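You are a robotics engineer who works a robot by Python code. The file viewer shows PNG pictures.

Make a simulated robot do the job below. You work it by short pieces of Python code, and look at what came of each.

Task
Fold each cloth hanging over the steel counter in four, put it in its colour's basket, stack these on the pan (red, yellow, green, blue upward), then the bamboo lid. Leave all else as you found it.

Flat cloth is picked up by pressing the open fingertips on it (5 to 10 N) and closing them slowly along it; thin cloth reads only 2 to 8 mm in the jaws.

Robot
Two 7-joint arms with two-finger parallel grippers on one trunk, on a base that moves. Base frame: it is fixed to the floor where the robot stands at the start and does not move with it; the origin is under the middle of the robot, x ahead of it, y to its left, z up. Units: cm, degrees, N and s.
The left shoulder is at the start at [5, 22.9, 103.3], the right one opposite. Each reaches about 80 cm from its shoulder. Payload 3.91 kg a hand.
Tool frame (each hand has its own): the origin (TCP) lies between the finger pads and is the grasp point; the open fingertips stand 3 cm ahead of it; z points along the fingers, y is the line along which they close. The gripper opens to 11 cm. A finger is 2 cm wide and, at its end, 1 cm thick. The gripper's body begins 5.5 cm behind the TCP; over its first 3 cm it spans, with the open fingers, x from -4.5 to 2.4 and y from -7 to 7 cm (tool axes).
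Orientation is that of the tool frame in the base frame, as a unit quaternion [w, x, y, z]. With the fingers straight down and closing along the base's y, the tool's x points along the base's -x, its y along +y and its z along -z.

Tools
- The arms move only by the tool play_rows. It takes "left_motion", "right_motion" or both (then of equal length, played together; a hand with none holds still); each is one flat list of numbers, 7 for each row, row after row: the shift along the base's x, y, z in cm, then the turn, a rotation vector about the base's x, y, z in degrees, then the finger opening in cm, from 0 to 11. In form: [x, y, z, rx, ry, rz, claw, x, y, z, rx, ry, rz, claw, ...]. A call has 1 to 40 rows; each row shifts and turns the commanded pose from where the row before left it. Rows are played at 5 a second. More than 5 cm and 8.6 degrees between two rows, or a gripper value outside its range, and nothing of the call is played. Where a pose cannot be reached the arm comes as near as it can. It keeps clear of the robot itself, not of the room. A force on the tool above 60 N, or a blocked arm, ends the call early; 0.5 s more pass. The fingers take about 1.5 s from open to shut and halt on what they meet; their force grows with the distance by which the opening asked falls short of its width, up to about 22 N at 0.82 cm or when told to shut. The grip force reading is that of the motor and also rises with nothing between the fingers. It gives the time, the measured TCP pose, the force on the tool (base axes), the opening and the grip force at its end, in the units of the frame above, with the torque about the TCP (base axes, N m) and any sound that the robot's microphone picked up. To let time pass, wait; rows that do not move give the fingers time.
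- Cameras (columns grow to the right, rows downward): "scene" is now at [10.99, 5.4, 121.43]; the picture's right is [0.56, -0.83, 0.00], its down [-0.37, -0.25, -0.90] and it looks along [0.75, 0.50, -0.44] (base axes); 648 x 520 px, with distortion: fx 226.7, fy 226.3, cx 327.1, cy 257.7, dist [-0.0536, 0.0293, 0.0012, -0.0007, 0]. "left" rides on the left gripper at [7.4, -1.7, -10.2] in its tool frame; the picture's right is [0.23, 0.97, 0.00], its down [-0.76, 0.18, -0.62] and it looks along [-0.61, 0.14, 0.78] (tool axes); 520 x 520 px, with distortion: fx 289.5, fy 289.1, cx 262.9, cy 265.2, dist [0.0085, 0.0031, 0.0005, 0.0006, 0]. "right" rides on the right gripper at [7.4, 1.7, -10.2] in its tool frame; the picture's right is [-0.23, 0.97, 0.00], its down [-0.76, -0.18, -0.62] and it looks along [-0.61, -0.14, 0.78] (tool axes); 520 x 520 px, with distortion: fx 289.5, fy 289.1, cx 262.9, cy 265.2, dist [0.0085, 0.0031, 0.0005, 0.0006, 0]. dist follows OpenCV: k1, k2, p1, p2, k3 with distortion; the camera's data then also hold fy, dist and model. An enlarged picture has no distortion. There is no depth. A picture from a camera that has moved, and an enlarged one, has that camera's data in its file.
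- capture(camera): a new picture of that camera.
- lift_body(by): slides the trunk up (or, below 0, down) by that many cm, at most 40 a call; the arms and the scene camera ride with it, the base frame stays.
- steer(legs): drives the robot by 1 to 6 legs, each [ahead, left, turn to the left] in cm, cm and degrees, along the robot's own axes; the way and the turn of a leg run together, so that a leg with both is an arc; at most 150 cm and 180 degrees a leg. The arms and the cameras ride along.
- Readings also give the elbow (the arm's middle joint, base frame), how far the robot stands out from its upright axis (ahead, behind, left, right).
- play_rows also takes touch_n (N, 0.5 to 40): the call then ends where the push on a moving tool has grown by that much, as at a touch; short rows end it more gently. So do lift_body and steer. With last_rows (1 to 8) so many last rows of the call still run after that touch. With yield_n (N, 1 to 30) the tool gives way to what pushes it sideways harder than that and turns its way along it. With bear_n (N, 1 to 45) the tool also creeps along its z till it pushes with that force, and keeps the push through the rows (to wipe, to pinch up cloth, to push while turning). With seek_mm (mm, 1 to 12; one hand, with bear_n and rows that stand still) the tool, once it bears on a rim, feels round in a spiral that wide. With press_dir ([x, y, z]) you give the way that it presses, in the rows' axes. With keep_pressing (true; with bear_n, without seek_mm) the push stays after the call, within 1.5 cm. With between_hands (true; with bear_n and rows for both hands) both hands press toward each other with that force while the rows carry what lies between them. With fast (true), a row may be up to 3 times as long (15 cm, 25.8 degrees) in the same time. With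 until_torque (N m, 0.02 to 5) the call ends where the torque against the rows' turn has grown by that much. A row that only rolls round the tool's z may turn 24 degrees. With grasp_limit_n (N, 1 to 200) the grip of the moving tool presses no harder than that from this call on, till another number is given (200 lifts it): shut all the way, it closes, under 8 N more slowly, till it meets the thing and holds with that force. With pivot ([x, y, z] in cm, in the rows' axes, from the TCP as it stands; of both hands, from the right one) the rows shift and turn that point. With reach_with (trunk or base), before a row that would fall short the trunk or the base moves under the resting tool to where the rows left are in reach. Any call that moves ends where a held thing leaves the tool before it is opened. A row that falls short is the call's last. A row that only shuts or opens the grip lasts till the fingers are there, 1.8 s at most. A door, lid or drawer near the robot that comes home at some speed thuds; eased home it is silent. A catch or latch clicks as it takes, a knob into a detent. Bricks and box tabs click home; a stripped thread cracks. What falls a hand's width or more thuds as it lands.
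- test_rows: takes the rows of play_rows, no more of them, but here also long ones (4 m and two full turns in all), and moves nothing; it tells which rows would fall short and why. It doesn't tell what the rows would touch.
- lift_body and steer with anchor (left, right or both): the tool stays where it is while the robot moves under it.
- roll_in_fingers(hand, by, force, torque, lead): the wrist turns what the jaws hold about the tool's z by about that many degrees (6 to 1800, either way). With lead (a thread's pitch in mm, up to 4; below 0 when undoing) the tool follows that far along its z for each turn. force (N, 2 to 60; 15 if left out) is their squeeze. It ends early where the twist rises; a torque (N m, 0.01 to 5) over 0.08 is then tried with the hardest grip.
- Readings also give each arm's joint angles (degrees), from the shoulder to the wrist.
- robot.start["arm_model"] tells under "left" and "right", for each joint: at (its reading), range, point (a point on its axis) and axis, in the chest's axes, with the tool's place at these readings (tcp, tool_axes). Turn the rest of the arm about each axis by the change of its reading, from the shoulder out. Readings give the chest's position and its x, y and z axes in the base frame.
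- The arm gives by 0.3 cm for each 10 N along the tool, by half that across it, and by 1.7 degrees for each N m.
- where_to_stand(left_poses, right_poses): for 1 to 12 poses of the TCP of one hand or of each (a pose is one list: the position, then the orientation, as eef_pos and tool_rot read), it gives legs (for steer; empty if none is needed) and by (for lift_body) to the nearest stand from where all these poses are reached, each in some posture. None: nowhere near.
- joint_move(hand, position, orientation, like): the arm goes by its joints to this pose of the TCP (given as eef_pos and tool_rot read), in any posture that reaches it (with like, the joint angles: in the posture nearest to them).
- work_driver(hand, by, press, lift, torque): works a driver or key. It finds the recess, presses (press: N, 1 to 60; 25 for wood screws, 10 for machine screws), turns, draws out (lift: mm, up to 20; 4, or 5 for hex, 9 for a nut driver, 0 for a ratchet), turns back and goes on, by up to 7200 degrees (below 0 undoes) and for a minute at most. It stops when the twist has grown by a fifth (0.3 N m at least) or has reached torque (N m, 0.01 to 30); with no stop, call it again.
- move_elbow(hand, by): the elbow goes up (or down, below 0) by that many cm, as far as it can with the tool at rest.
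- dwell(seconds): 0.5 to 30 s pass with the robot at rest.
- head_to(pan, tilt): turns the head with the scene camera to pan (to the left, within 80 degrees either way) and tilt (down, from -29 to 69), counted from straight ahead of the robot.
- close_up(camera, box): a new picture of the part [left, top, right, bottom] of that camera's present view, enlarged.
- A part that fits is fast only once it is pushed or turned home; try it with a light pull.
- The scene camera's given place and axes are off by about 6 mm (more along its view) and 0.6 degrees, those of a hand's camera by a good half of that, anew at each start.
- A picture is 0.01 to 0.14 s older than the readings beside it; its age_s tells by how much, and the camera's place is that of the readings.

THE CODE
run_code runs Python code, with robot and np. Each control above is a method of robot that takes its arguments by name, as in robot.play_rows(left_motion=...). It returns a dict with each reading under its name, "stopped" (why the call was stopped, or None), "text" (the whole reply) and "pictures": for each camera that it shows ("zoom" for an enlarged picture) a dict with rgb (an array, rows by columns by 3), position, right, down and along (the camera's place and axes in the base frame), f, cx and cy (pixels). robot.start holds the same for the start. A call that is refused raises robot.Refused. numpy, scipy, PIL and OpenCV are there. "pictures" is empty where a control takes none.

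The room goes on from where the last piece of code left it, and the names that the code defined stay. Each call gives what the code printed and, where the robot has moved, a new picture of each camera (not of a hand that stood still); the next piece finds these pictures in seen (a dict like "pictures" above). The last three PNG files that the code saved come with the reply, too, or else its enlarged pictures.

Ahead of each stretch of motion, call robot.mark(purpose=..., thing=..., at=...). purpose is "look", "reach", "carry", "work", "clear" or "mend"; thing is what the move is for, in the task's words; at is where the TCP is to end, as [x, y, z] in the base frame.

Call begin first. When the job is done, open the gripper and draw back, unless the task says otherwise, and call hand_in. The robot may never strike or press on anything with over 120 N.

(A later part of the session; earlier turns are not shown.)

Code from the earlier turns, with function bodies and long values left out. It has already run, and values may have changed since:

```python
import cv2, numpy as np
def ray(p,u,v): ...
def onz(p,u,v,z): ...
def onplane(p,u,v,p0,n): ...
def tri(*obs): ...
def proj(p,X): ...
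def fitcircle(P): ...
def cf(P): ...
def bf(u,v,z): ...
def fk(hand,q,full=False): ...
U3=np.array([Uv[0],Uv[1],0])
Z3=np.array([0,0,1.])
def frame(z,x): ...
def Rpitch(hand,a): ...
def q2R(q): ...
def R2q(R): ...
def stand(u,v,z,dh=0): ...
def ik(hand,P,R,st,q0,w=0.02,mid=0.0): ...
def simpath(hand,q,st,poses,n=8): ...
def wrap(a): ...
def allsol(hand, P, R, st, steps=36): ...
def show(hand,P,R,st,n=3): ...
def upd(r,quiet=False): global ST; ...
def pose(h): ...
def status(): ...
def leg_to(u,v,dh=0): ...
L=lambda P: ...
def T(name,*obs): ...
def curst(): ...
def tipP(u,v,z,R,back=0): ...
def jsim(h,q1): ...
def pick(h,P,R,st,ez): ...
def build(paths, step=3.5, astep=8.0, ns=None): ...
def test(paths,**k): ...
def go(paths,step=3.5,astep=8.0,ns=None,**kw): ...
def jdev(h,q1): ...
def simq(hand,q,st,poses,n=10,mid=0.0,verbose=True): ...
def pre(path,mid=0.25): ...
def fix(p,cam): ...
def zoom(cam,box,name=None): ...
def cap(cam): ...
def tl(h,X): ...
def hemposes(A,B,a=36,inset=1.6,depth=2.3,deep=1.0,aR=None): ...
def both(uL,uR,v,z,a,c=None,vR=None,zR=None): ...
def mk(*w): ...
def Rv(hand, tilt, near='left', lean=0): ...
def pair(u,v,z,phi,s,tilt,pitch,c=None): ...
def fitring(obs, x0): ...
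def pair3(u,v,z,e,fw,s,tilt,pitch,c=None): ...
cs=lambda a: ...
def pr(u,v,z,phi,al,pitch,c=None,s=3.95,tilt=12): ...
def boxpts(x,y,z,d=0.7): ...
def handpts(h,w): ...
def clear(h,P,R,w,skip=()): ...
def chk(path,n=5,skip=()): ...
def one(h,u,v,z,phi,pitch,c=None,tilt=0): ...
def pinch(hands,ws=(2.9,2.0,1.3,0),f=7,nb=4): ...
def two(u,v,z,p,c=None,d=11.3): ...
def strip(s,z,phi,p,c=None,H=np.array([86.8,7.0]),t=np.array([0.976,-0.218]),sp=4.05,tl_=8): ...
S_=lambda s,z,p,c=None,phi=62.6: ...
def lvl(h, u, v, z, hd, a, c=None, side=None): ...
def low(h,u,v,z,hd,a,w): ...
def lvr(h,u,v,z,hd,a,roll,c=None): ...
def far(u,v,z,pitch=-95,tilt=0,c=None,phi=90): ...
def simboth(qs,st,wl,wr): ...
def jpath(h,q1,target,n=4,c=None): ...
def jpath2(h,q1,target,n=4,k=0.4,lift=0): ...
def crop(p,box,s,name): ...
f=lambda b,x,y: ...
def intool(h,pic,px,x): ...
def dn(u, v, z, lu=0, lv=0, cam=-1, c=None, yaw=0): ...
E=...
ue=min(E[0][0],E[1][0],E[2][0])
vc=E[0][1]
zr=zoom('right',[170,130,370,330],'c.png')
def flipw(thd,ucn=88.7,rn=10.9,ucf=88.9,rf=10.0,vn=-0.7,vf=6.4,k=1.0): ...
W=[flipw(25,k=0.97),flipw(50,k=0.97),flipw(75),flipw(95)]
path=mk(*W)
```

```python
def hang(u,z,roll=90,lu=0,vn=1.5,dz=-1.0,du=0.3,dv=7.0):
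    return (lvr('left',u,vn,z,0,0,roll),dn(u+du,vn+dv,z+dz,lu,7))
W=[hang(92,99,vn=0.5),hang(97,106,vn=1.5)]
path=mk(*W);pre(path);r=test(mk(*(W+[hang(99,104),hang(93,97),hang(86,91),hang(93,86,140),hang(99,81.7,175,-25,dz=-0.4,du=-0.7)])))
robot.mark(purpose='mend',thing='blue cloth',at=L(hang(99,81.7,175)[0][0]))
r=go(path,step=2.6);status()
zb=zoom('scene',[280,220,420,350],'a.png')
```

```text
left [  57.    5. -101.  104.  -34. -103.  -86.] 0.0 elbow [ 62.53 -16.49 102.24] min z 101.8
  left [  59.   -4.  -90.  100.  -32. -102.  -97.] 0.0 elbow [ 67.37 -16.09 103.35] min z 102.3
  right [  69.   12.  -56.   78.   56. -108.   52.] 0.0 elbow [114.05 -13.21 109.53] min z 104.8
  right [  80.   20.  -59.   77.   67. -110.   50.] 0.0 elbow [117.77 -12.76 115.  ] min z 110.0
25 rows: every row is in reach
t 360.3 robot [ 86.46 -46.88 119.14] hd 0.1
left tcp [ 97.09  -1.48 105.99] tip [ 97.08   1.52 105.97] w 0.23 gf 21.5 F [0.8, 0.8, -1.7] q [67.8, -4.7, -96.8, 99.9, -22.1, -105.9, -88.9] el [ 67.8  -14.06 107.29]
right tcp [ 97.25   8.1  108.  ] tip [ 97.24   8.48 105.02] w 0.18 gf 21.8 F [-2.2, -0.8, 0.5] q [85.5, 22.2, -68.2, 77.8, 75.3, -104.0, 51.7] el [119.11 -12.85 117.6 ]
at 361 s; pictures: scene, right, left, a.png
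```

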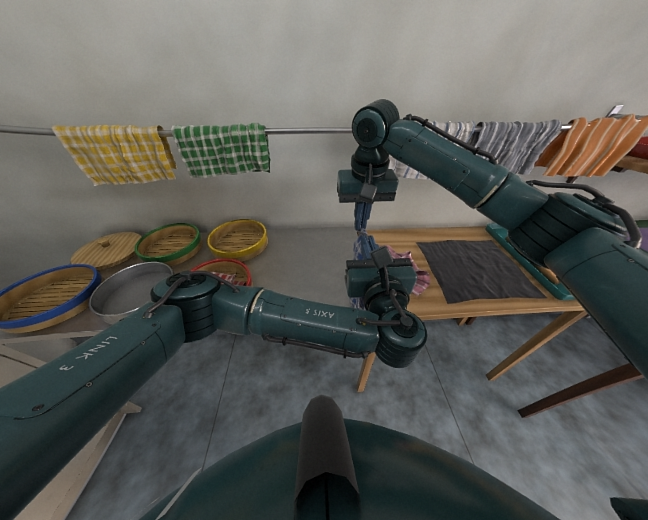

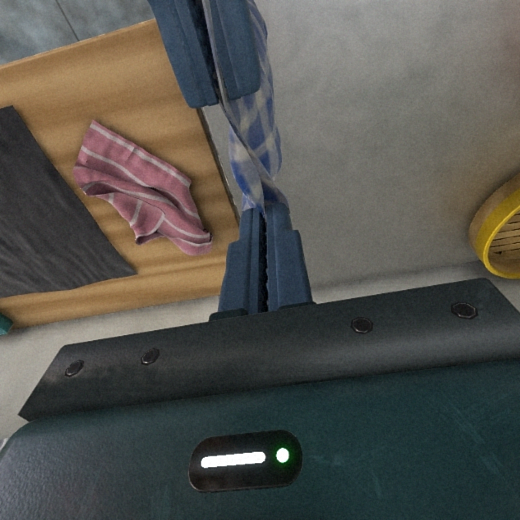

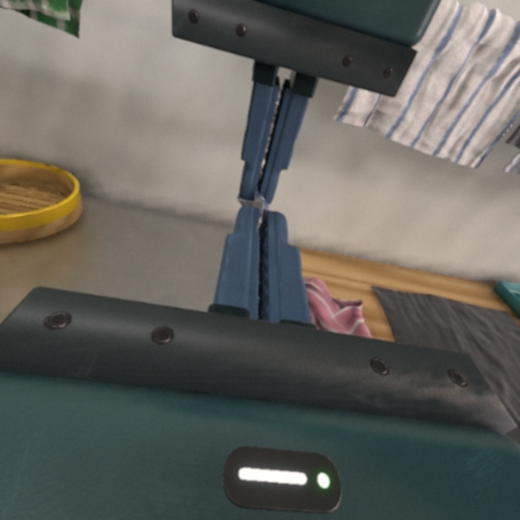

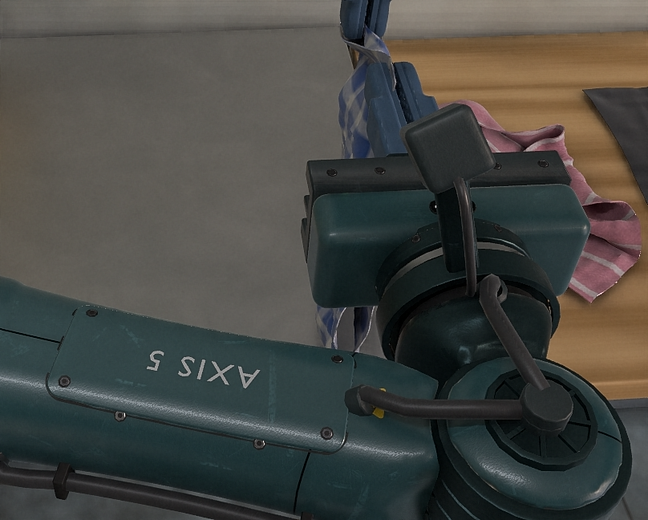

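```python
W=[hang(97.5,104.3),hang(93,101.3,88),hang(88.5,96.5,80),hang(84,91.5,70,3)]
path=mk(*W);pre(path)
r=go(path,step=[2,2.4,2.6,2.6]);status()
zb=zoom('scene',[280,250,400,350],'a.png')
```

```text
left [  63.   -5.  -96.   98.  -28. -103.  -91.] 0.0 elbow [ 67.9  -15.24 104.84] min z 104.8
  left [  56.    4.  -95.  103.  -35. -100.  -89.] 0.0 elbow [ 63.18 -16.7  101.74] min z 101.7
  left [ 48.  13. -94. 105. -43. -94. -79.] 0.0 elbow [ 58.49 -19.9   98.32] min z 98.3
  left [ 39.  20. -91. 104. -51. -87. -64.] 0.0 elbow [ 54.45 -23.56  96.13] min z 96.1
  right [  87.   24.  -74.   79.   78. -100.   52.] 0.0 elbow [120.01 -13.19 118.11] min z 117.6
  right [ 87.  18. -79.  75.  79. -95.  56.] 0.0 elbow [116.97 -12.24 117.89] min z 117.9
  right [ 84.  12. -84.  70.  77. -89.  58.] 0.0 elbow [113.28 -11.62 116.36] min z 116.4
  right [ 82.   1. -89.  59.  75. -85.  59.] 0.0 elbow [107.57 -11.58 114.62] min z 114.6
t 364.0 robot [ 86.46 -46.88 119.32] hd 0.1
left tcp [83.92 -1.57 91.47] tip [83.92  1.43 91.5 ] w 0.23 gf 21.4 F [0.8, 0.3, -0.5] q [53.7, 18.1, -107.7, 103.3, -40.7, -96.7, -53.8] el [ 55.47 -18.56 101.  ]
right tcp [84.18  8.16 93.46] tip [84.33  8.53 90.49] w 0.18 gf 21.9 F [-1.7, -0.7, 0.4] q [74.7, 0.2, -77.0, 58.8, 62.8, -91.2, 56.3] el [107.21 -12.21 111.48]
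at 364 s; pictures: scene, right, left, a.png
```

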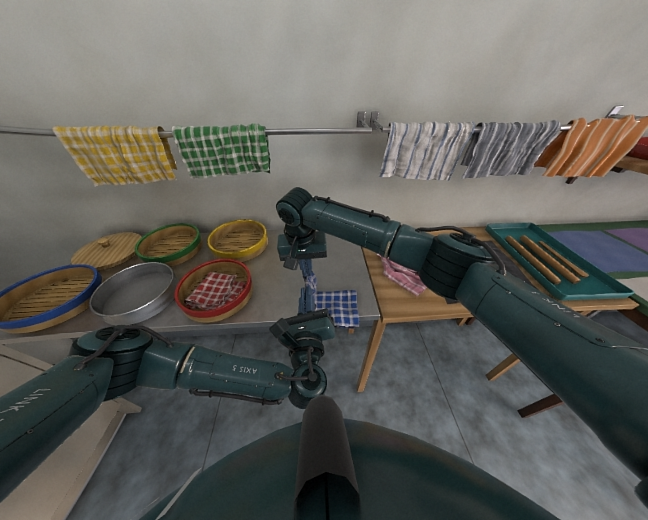

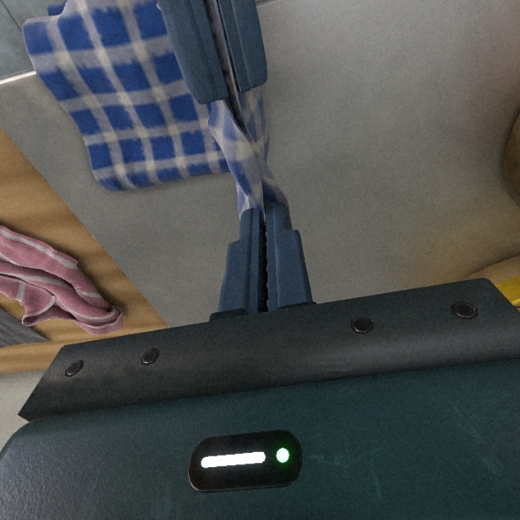

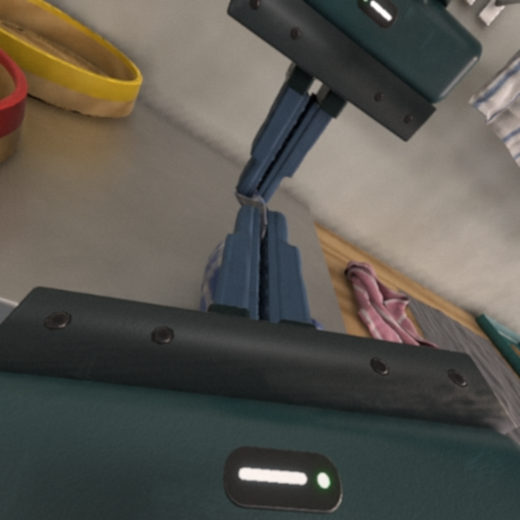

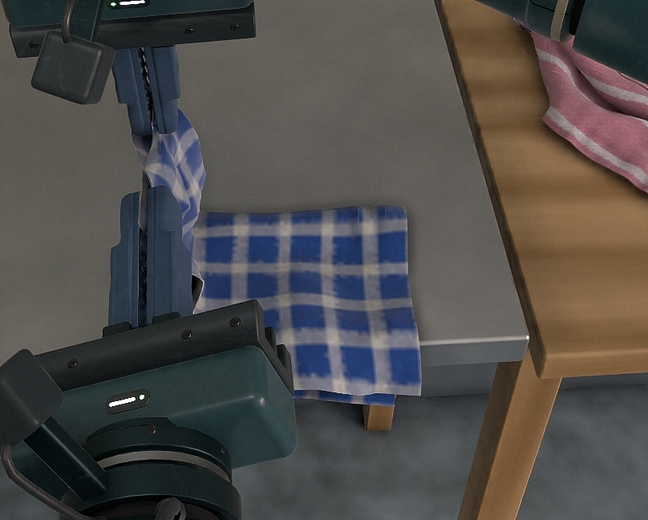

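```python
print([cf(onz(zb,*p,zz)).round(1).tolist() for p,zz in(((406,207),81.2),((408,275),80.6),((419,340),80.4),((421,394),79.8),((205,213),81.2),((197,300),80.6),((395,404),78.5))])
pR=cap('right');print([cf(onz(pR,*p,zz)).round(1).tolist() for p,zz in(((103,188),81.2),((70,120),80.6),((36,70),80.4),((22,27),79.8),((228,170),81.2))])
zr=zoom('right',[0,0,300,300],'c.png')
```

```text
[[98.7, 8.6, 81.2], [98.1, 4.2, 80.6], [98.0, -0.0, 80.4], [97.7, -2.9, 79.8], [86.7, 9.0, 81.2], [86.0, 3.2, 80.6], [96.5, -2.7, 78.5]]
[[98.8, 9.1, 81.2], [98.1, 4.0, 80.6], [98.2, 0.9, 80.4], [97.7, -1.1, 79.8], [88.0, 9.9, 81.2]]
at 364 s; pictures: c.png
```

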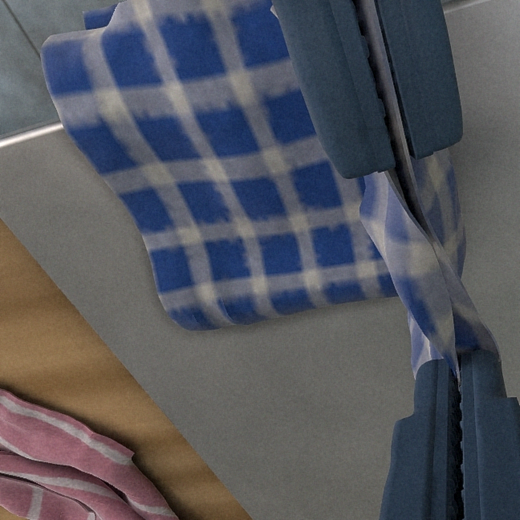

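```python
def fw2(thd,k=1.0,vn=0.7,vf=7.6):
    return flipw(thd,86.3,10.5,86.6,9.7,vn,vf,k)
W=[fw2(98,0.98,1.2,8.2),fw2(125,0.96,0.9,7.9),fw2(150,0.96)]
path=mk(*W);pre(path)
robot.mark(purpose='work',thing='blue cloth',at=L(fw2(174)[0][0]))
r=go(path,astep=8.4);status()
zb=zoom('scene',[280,250,400,350],'a.png')
```

```text
left [  53.   11. -107.   97.  -39.  -98.  -82.] 0.0 elbow [ 59.28 -18.36 100.11] min z 100.1
  left [  50.    2. -108.   87.  -39.  -97. -108.] 0.0 elbow [ 63.86 -19.    98.93] min z 98.9
  left [  46.   -4. -109.   75.  -39.  -94. -129.] 0.0 elbow [ 67.51 -20.57  97.64] min z 97.6
  right [ 73.  10. -77.  69.  66. -87.  57.] 0.0 elbow [112.75 -12.6  110.81] min z 110.8
  right [ 69.  21. -75.  77.  70. -80.  53.] 0.0 elbow [118.42 -14.36 109.3 ] min z 109.3
  right [ 64.  28. -73.  79.  73. -72.  48.] 0.0 elbow [121.86 -16.53 107.43] min z 107.4
t 366.6 robot [ 86.46 -46.88 119.35] hd 0.1
left tcp [95.03 -2.3  85.65] tip [95.01  0.7  85.65] w 0.23 gf 21.9 F [-0.5, -0.3, -0.3] q [53.7, -7.7, -118.9, 74.8, -28.1, -99.2, -122.1] el [ 69.21 -18.43 100.49]
right tcp [95.44  7.21 88.04] tip [94.61  7.56 85.18] w 0.18 gf 22.1 F [-0.9, -0.3, 0.0] q [61.6, 26.9, -69.4, 78.5, 70.2, -74.8, 47.2] el [121.37 -16.85 106.39]
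at 367 s; pictures: scene, right, left, a.png
```

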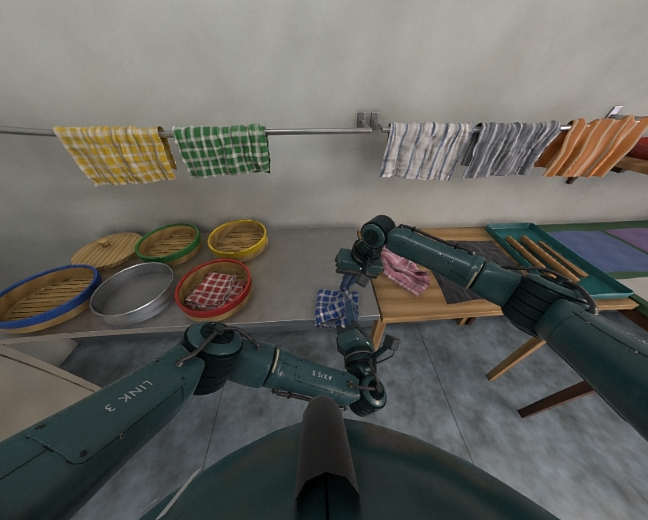

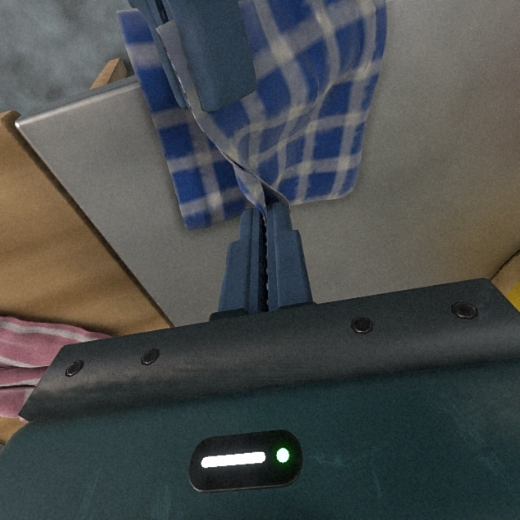

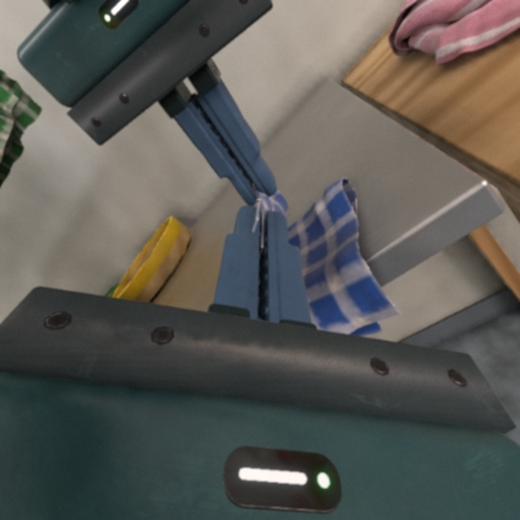

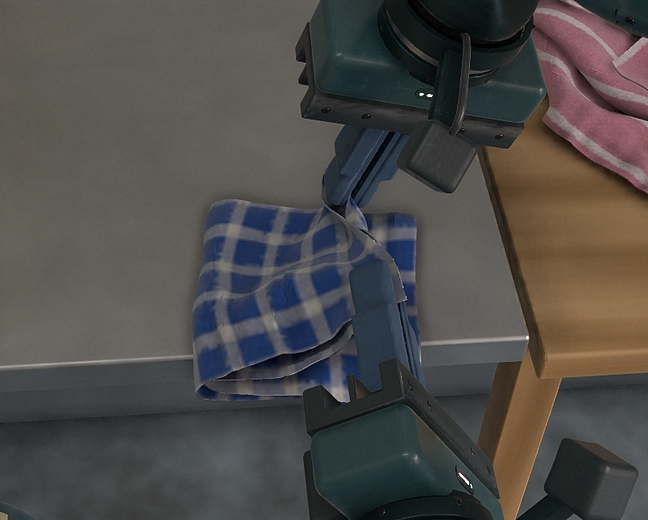

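```python
W=[(lvr('left',96.9,0.6,82.0,0,-4,176),dn(96.7,7.3,81.4,-24,7))]
r=go(mk(*W),step=1.3,astep=8.4)
r=upd(robot.play_rows(right_motion=[0,0,0,0,0,0,0]*4,bear_n=3,press_dir=[0,0,-1],keep_pressing=True));status()
zb=zoom('scene',[300,265,390,340],'a.png');zr=zoom('right',[110,20,410,320],'c.png')
```

```text
t 369.4 robot [ 86.46 -46.88 119.36] hd 0.1
left tcp [96.89 -2.37 82.18] tip [96.89  0.62 81.97] w 0.23 gf 22.2 F [-0.1, 0.1, 0.1] q [51.0, -12.3, -120.8, 65.8, -24.0, -94.1, -144.8] el [ 71.58 -19.81  99.69]
right tcp [97.83  6.98 83.74] tip [96.6   7.32 81.03] w 0.18 gf 21.9 F [-0.3, -0.3, 1.7] q [54.4, 30.6, -65.9, 75.5, 75.3, -65.9, 37.1] el [123.32 -19.26 103.9 ]
at 369 s; pictures: scene, right, left, a.png, c.png
```

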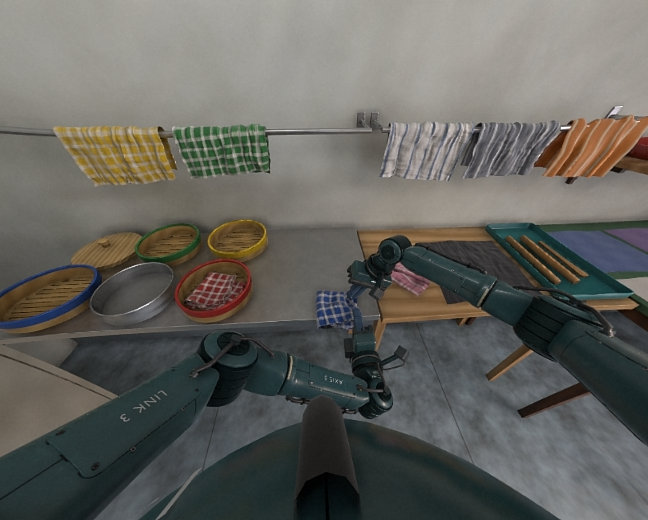

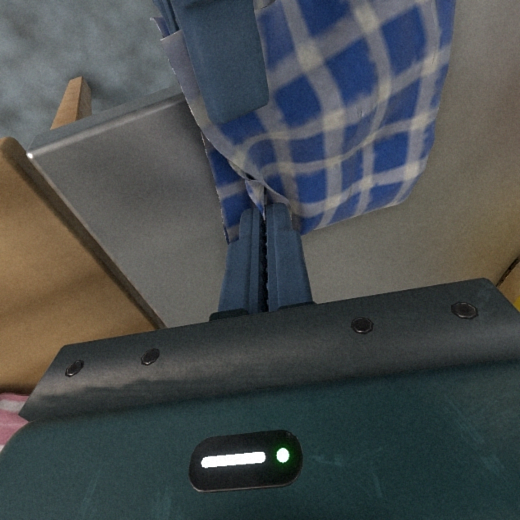

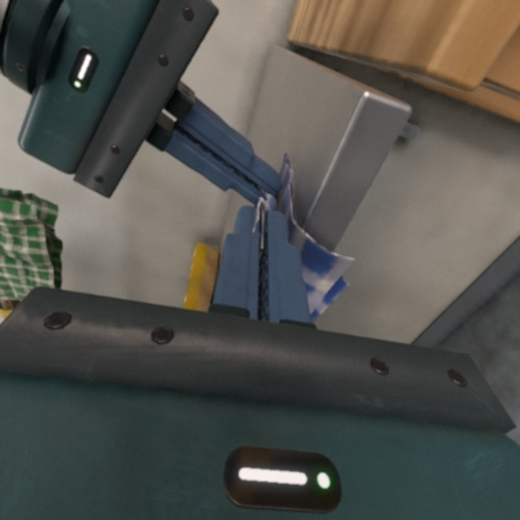

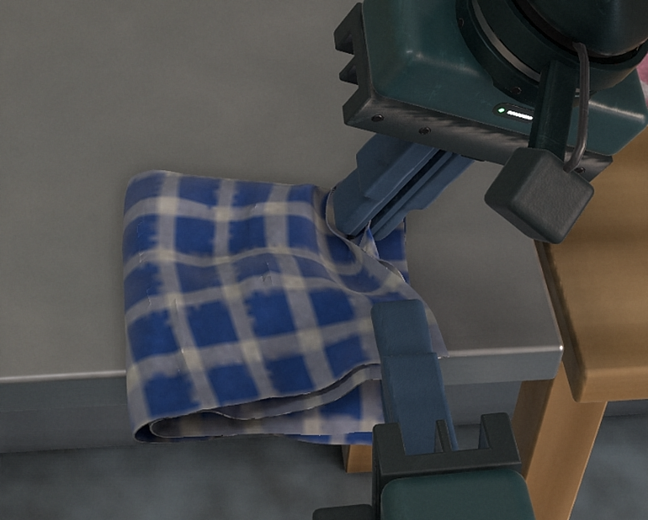

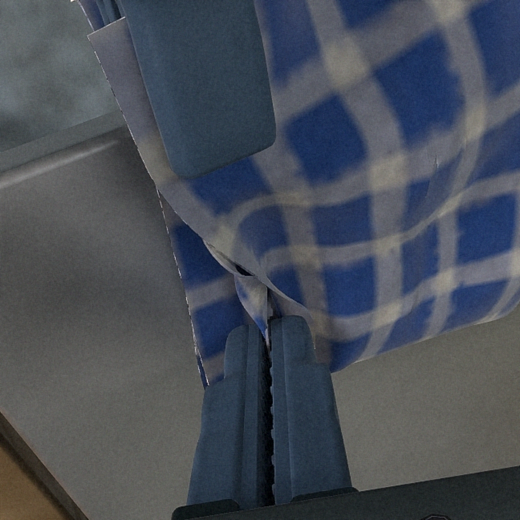

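```python
tgt=low('left',94.4,-5.3,76.0,-8,2,7.5);c=cf(tgt[0]+3*tgt[1][:,2])
path={'left':[lvr('left',96.9,0.5,82.3,0,-4,176,1.6),lvr('left',96.9,-2.2,82.1,0,-4,176,2.0),lvr('left',96.7,-5.2,81.6,0,-3,172,2.6),lvr('left',95.5,-5.8,80.6,-4,0,86,4.5),tgt]}
pre(path);r=test(path,astep=8.5)
robot.mark(purpose='reach',thing='blue cloth',at=L(lvl('left',94.4,-0.7,80,-8,4)[0]))
r=go({'left':path['left'][:3]},step=[1,1.5,1.8],ns=[3,0,0])
r=go({'left':path['left'][3:]},astep=25,fast=True,ns=[5,5]);status()
zb=zoom('scene',[300,265,390,340],'a.png');zl=zoom('left',[130,60,390,320],'b.png');zr=zoom('right',[110,0,460,350],'c.png')
```

```text
left [  48.  -11. -116.   67.  -29.  -93. -148.] 0.0 elbow [ 70.72 -20.53  98.61] min z 98.6
  left [  44.   -9. -113.   70.  -35.  -95. -152.] 0.0 elbow [ 70.02 -21.99  96.95] min z 96.9
  left [  38.   -8. -111.   72.  -43.  -97. -150.] 0.0 elbow [ 69.37 -24.2   94.94] min z 94.9
  left [ 27.  -1. -98.  73. -63. -86. -68.] 0.0 elbow [ 65.98 -28.86  91.55] min z 91.5
  left [ 21.   3. -90.  73. -75. -76.  20.] 0.0 elbow [ 63.8  -31.54  90.28] min z 90.3
25 rows: every row is in reach
t 373.9 robot [ 86.46 -46.88 119.33] hd 0.1
left tcp [94.   -8.38 79.68] tip [94.42 -5.41 79.77] w 7.55 gf 0.0 F [-1.3, -0.7, 0.2] q [27.3, 2.4, -99.4, 73.4, -66.3, -82.3, 21.7] el [ 64.02 -28.49  91.5 ]
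right tcp [97.85  6.99 83.73] tip [96.62  7.33 81.02] w 0.18 gf 22.3 F [-0.7, 0.2, 2.6] q [54.4, 30.6, -65.8, 75.4, 75.3, -66.0, 37.1] el [123.32 -19.26 103.9 ]
at 374 s; pictures: scene, left, a.png, b.png, c.png
```

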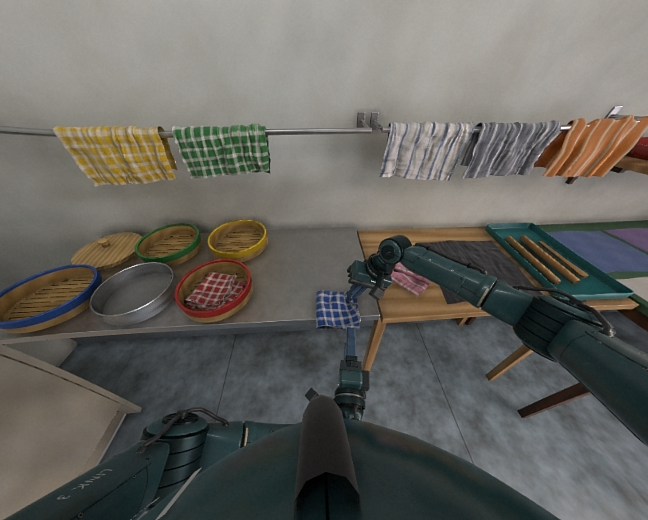

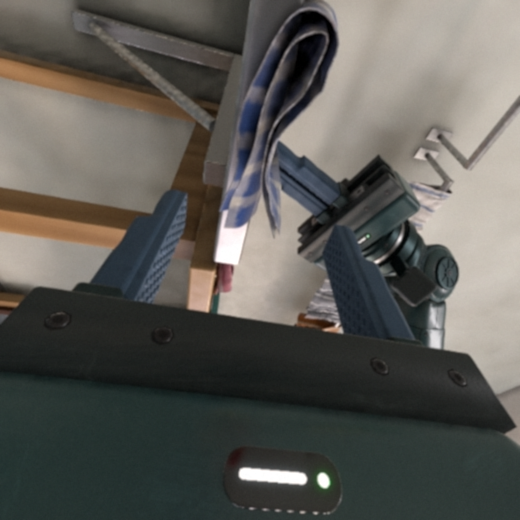

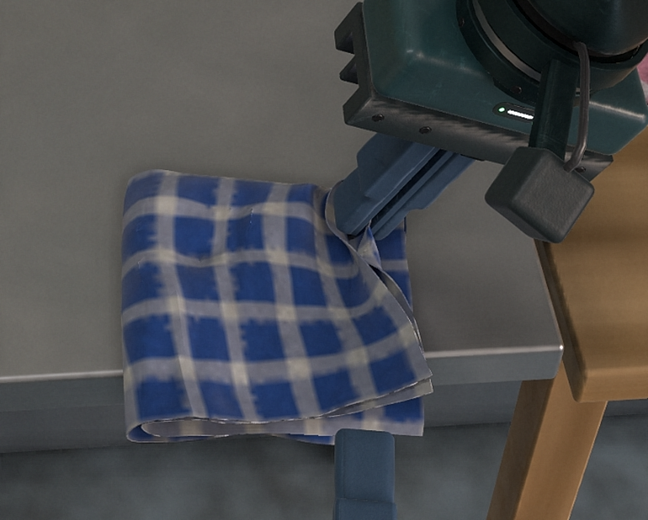

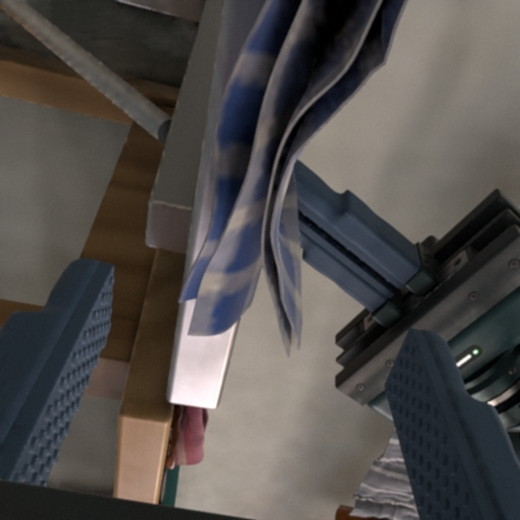

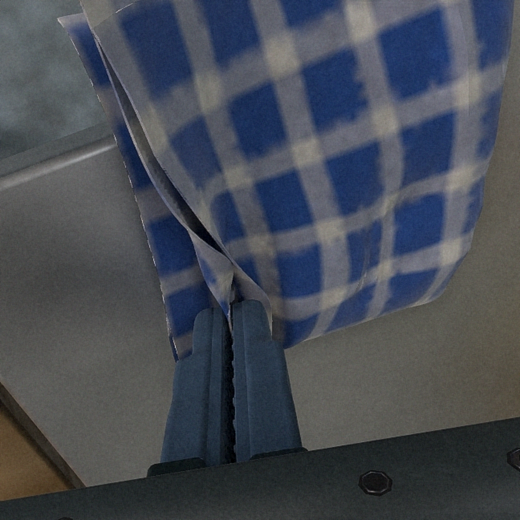

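```python
T('up corner',(zl,289,353),(zb,432,392));T('low corner',(zl,190,333),(zb,422,435));T('lowest',(zl,180,301),(zb,395,432))
u=94.5
path={'left':[low('left',u,-3.5,76.4,-8,5,7.5),low('left',u,0.0,76.7,-8,8,7.3),low('left',u,-0.8,77.8,-8,8,6.0),low('left',u,-0.85,79.2,-8,6,3.8)]}
r=go(path,step=[2,1.8,1.0,1.0]);status()
zb=zoom('scene',[300,265,390,340],'a.png');zl=zoom('left',[130,60,390,320],'b.png')
```

```text
up corner [97.87 -2.4  81.48] [0.31, 0.31]
low corner [97.86 -2.26 78.08] [0.27, 0.27]
lowest [96.91 -1.82 77.6 ] [0.21, 0.21]
t 375.3 robot [ 86.46 -46.88 119.33] hd 0.1
left tcp [94.03 -4.03 80.75] tip [94.45 -1.08 81.07] w 3.8 gf 0.1 F [-0.5, -0.6, -0.1] q [30.6, 0.6, -97.6, 66.9, -68.2, -79.4, 25.8] el [ 64.99 -26.81  92.51]
right tcp [97.85  6.99 83.73] tip [96.62  7.33 81.02] w 0.18 gf 21.8 F [-0.5, 0.0, 2.7] q [54.4, 30.6, -65.8, 75.4, 75.3, -66.0, 37.1] el [123.32 -19.26 103.9 ]
at 375 s; pictures: scene, left, a.png, b.png
```

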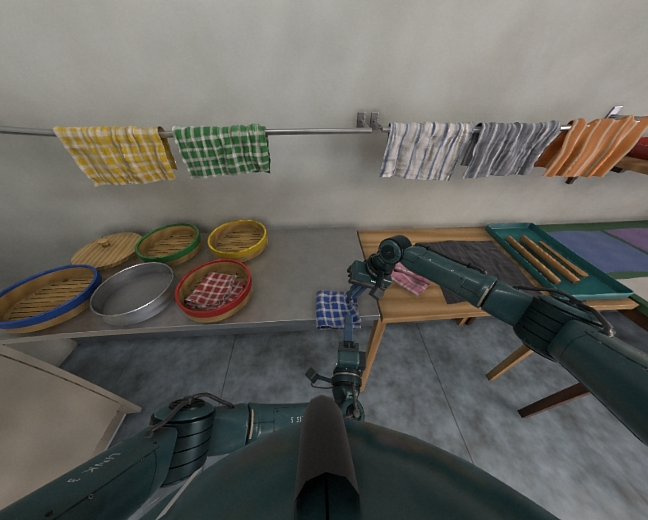

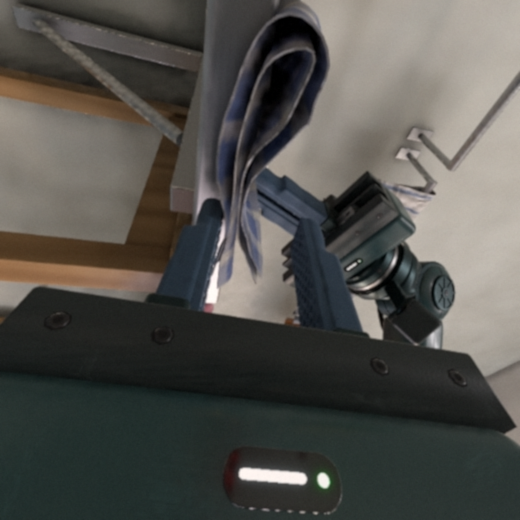

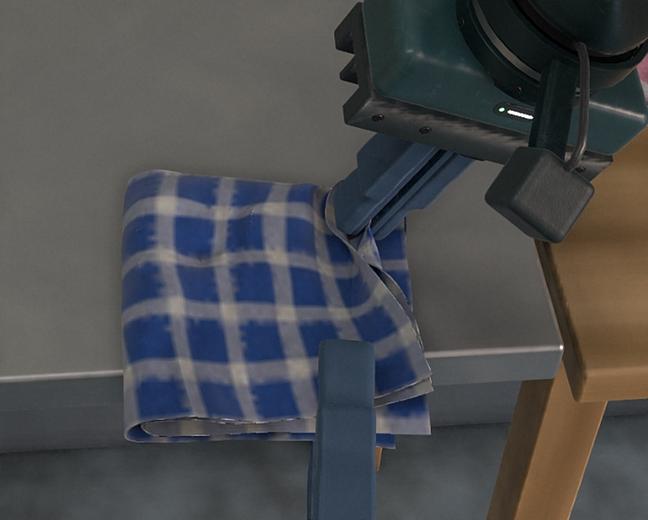

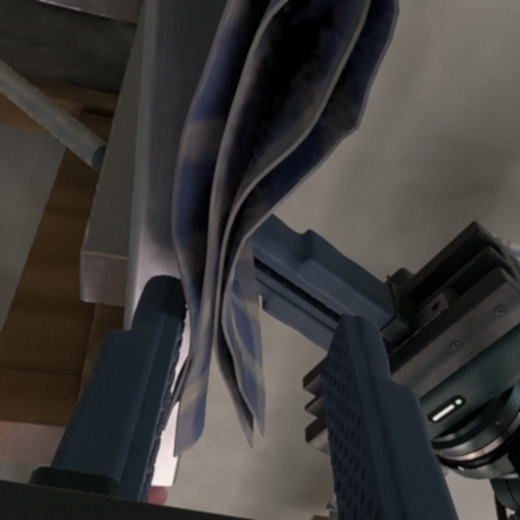

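```python
r=go({'left':[low('left',u,-0.75,79.9,-8,5,1.4),low('left',u,-0.7,80.05,-8,4,0.0)]},ns=[2,1]);status()
P,R=pose('right')
robot.mark(purpose='clear',thing='blue cloth',at=L(P+10*Z3+2*U3))
r=go({'right':[(P+0.6*Z3,None,1.8),(P-3*R[:,2]+1.0*Z3,R,2.6),(P+10*Z3+2*U3,R,4.0)]},ns=[3,2,2]);status()
zb=zoom('scene',[300,265,390,340],'a.png');zl=zoom('left',[130,0,390,260],'b.png');zr=zoom('right',[110,0,460,350],'c.png')
```

```text
t 376.3 robot [ 86.46 -46.88 119.33] hd 0.1
left tcp [94.05 -3.7  79.84] tip [94.47 -0.74 80.05] w 0.31 gf 22.2 F [-1.0, -0.3, -0.1] q [30.4, 0.3, -97.0, 65.9, -66.7, -77.7, 26.0] el [ 65.14 -26.97  92.4 ]
right tcp [97.84  6.99 83.72] tip [96.61  7.33 81.01] w 0.18 gf 22.0 F [-0.5, 0.3, 2.8] q [54.4, 30.6, -65.8, 75.4, 75.3, -66.0, 37.1] el [123.32 -19.26 103.9 ]
t 378.8 robot [ 86.46 -46.88 119.33] hd 0.1
left tcp [94.06 -3.67 79.85] tip [94.48 -0.71 80.06] w 0.31 gf 22.0 F [-0.9, -0.1, -0.1] q [30.4, 0.3, -97.0, 65.9, -66.7, -77.7, 26.0] el [ 65.14 -26.97  92.4 ]
right tcp [99.96  7.01 93.5 ] tip [98.74  7.34 90.78] w 3.98 gf 0.1 F [-0.4, 0.3, -0.3] q [61.2, 35.8, -61.2, 84.0, 79.7, -77.1, 41.6] el [125.78 -18.83 107.49]
at 379 s; pictures: scene, right, left, a.png, b.png, c.png
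```

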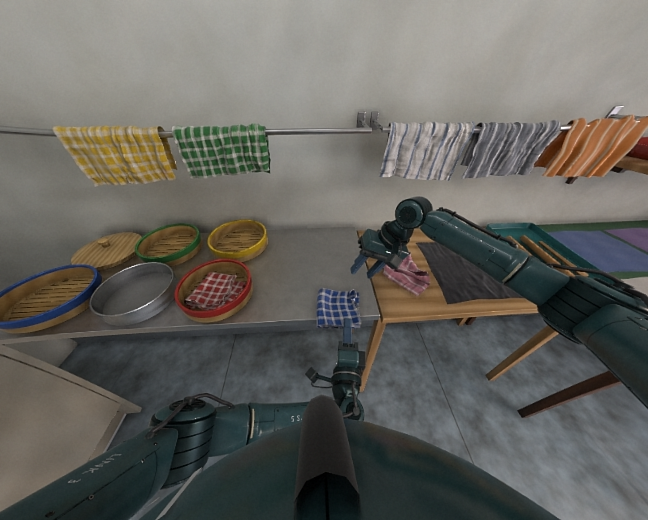

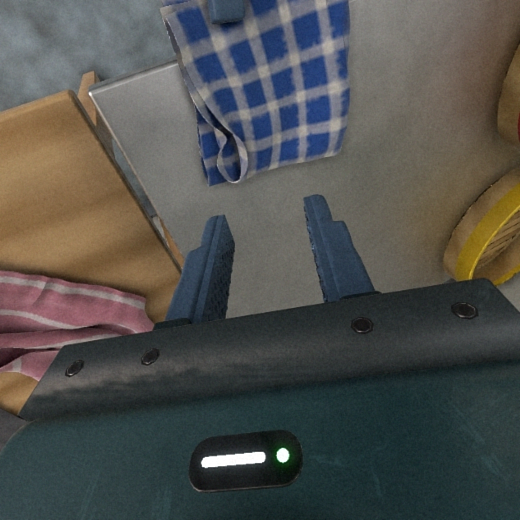

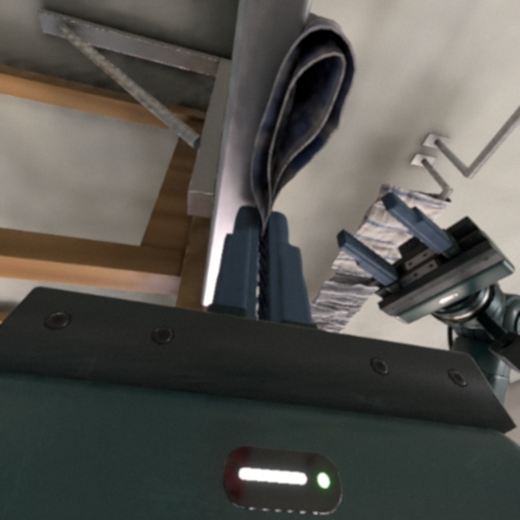

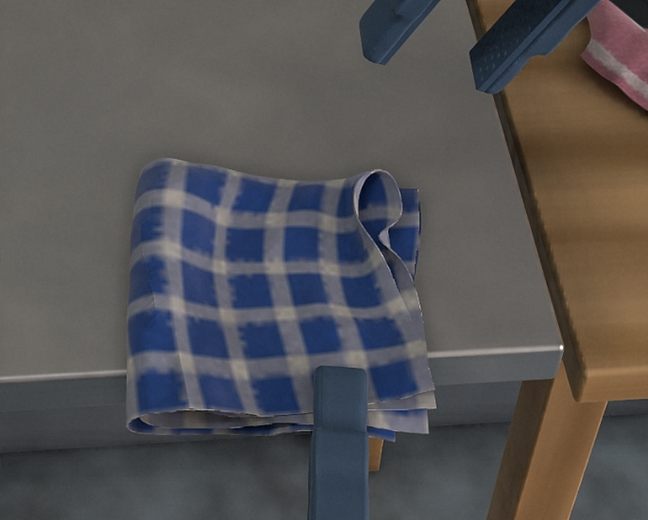

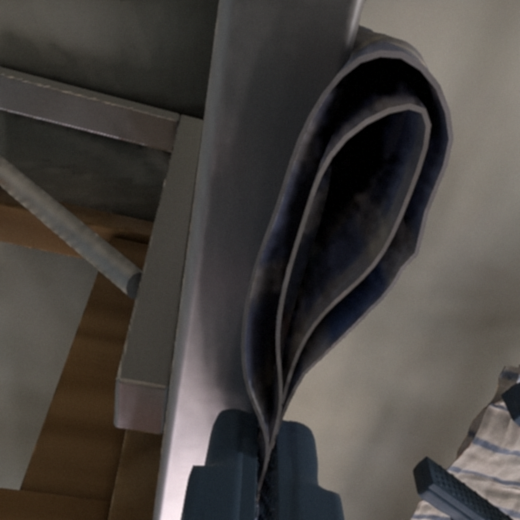

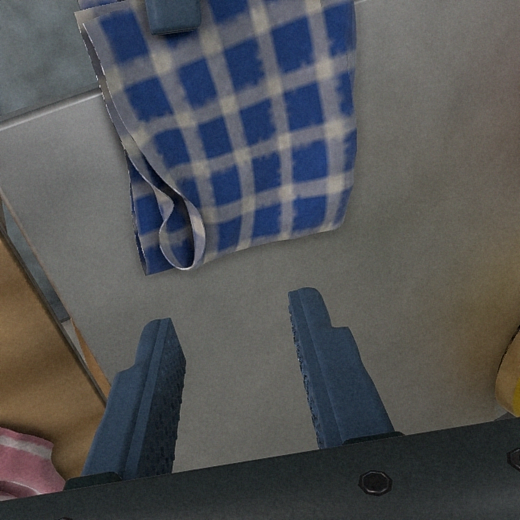

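```python
YA,YB=(25.1,30.3,106.9),(47.7,30.3,108.4)
PL,RL,PR,RR=hemposes(YA,YB,a=41,deep=0.75,inset=1.5)
STB=(37.5,-45);STY=(36.4,-37)
sh=bf(86.46,-46.88,0)-bf(*STY,0)
tR=(PR-6*RR[:,2]+sh,RR,4.0);st=curst()
qR=pick('right',tR[0],tR[1],st,108)[1];print(qR,cf(tR[0]+3*tR[1][:,2]))
du=86.46-STB[0]
pl_=[lvl('left',93,0,85,-8,3),lvl('left',85,3,95,-6,0),lvl('left',73,9,99,-3,-8),lvl('left',12.5+du,14,99,0,-14)]
pr2=jpath2('right',qR,tR,3,0.4)
path={'left':pl_,'right':[(None,None,None)]+pr2}
pre(path);chk(path);r=test(path,astep=8.4)
```

```text
[  68.17   20.86 -108.23   72.42  -65.16  -87.6    39.43] [ 96.37  16.64 106.67]
  left [ 31.   7. -92.  81. -64. -76.  15.] 0.0 elbow [ 61.62 -26.31  92.83] min z 92.5
  left [ 36.  23. -82. 108. -51. -75.  -1.] 0.0 elbow [ 53.25 -24.83  95.81] min z 93.0
  left [ 43.  41. -70. 117. -27. -66.  -7.] 0.0 elbow [ 44.48 -25.15 101.71] min z 96.3
  left [ 47.  54. -66. 110. -10. -52.  -8.] 0.0 elbow [ 39.25 -27.47 106.66] min z 102.2
  right [ 62.  36. -62.  84.  80. -76.  42.] 0.0 elbow [125.92 -18.78 107.82] min z 107.6
  right [ 75.  26. -86.  88.  40. -90.  51.] 0.0 elbow [120.98 -14.48 112.03] min z 108.4
  right [  81.   17. -113.   85.    2. -100.   50.] 0.0 elbow [116.13 -12.47 113.96] min z 112.4
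  right [  82.   13. -134.   72.  -43. -100.   49.] 0.0 elbow [114.6  -12.21 113.62] min z 113.6
left [((-0.1, 'top'), (21.0, 'red')), ((5.8, 'top'), (14.8, 'red')), ((13.1, 'red'), (10.1, 'red')), ((12.1, 'red'), (8.1, 'red'))]
right [((9.5, 'top'), (15.3, 'top')), ((9.9, 'top'), (15.0, 'top')), ((11.4, 'top'), (12.0, 'top')), ((16.4, 'top'), (6.0, 'top'))]
23 rows: every row is in reach
at 379 s; pictures: scene
```

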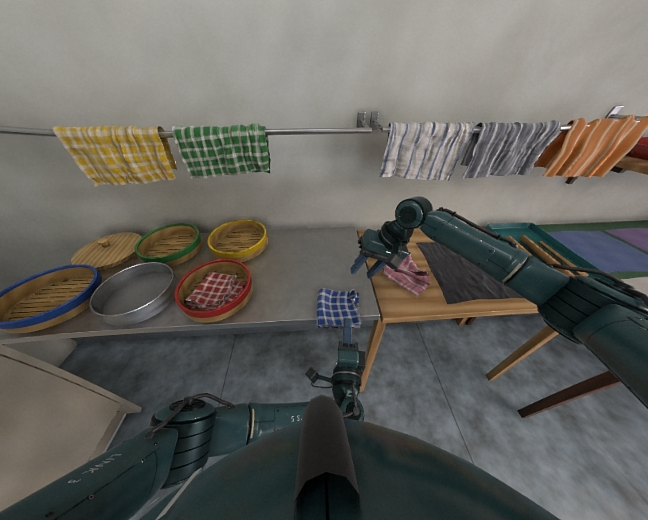

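```python
tR=lvl('right',96.4,14,107,0,24,4.0);qR=pick('right',tR[0],tR[1],st,108)[1]
pl_[0]=lvl('left',93.5,-1.2,85,-8,3)
path={'left':pl_,'right':[(None,None,None)]+jpath2('right',qR,tR,3,0.4)}
chk(path)
robot.mark(purpose='carry',thing='blue cloth',at=L(lvl('left',13.8,7.3,82.7,0,-55)[0]))
r=go(path,step=[2.2,3.2,3.5,3.5],astep=8.4);status()
zl=zoom('left',[60,0,400,340],'b.png');zb=zoom('scene',[170,200,290,300],'a.png')
```

```text
left [((27.2, 'red'), (22.2, 'red')), ((5.9, 'top'), (14.8, 'red')), ((13.1, 'red'), (10.1, 'red')), ((12.1, 'red'), (8.1, 'red'))]
right [((9.5, 'top'), (15.3, 'top')), ((10.1, 'top'), (16.6, 'top')), ((12.4, 'top'), (14.5, 'top')), ((17.7, 'top'), (14.1, 'top'))]
t 384.1 robot [ 86.46 -46.88 119.4 ] hd 0.1
left tcp [61.4  11.09 99.61] tip [61.4  14.   98.88] w 0.31 gf 22.2 F [-0.6, -0.4, -0.4] q [52.2, 55.2, -72.0, 110.0, -10.8, -52.5, -3.8] el [ 38.95 -26.96 108.11]
right tcp [ 96.35  11.24 105.84] tip [ 96.34  13.99 107.04] w 3.98 gf 0.0 F [-0.2, 0.1, -0.4] q [84.1, 23.8, -122.8, 96.1, -37.2, -93.4, 36.1] el [119.98 -13.43 115.3 ]
at 384 s; pictures: scene, right, left, b.png, a.png
```

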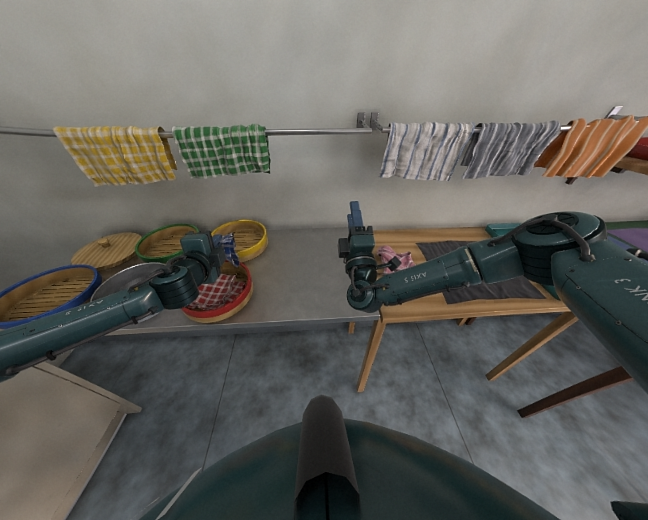

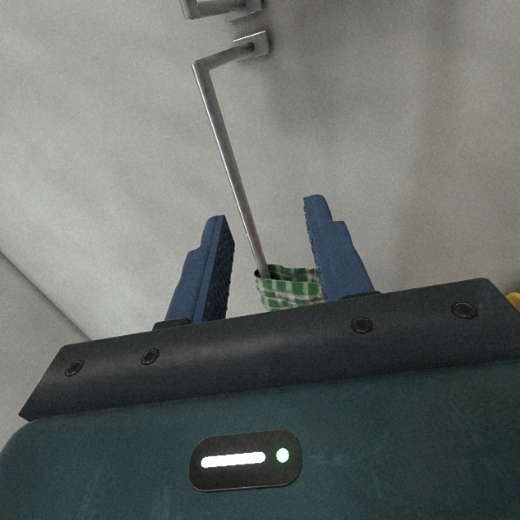

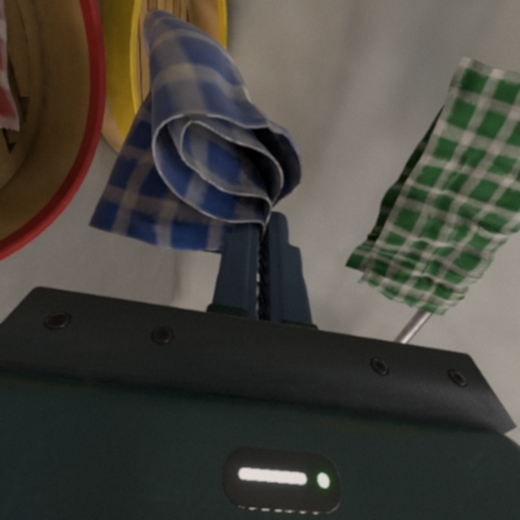

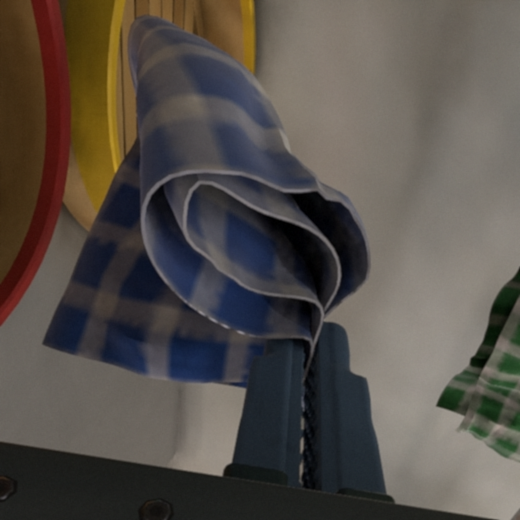

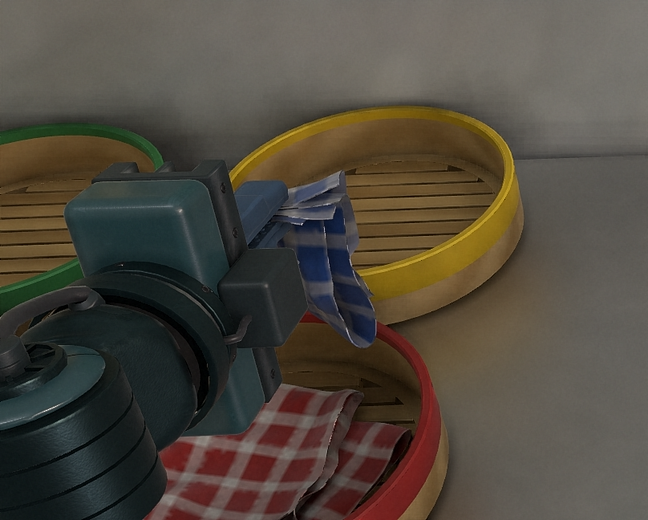

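```python
T('far right',(zl,45,345),(zb,365,347))
r=upd(robot.steer(legs=[leg_to(*STB)]));status()
ps=cap('scene');zl=zoom('left',[0,0,400,400],'b.png');zb=zoom('scene',[160,200,300,340],'a.png');zy=zoom('scene',[255,100,395,200],'c.png')
```

```text
far right [64.   12.53 89.87] [0.1, 0.1]
t 389.1 robot [ 38.78 -45.38 119.39] hd 0.2
left tcp [13.86 13.   99.64] tip [13.86 15.91 98.91] w 0.31 gf 22.0 F [-0.9, -0.4, -0.2] q [52.3, 55.1, -72.0, 110.0, -10.8, -52.5, -3.8] el [ -8.68 -24.96 108.1 ]
right tcp [ 48.8   13.1  105.81] tip [ 48.81  15.85 107.01] w 3.98 gf 0.0 F [-0.5, -0.1, -0.4] q [84.1, 23.7, -122.8, 96.0, -37.2, -93.3, 36.2] el [ 72.37 -11.66 115.31]
at 390 s; pictures: scene, right, left, b.png, a.png, c.png
```

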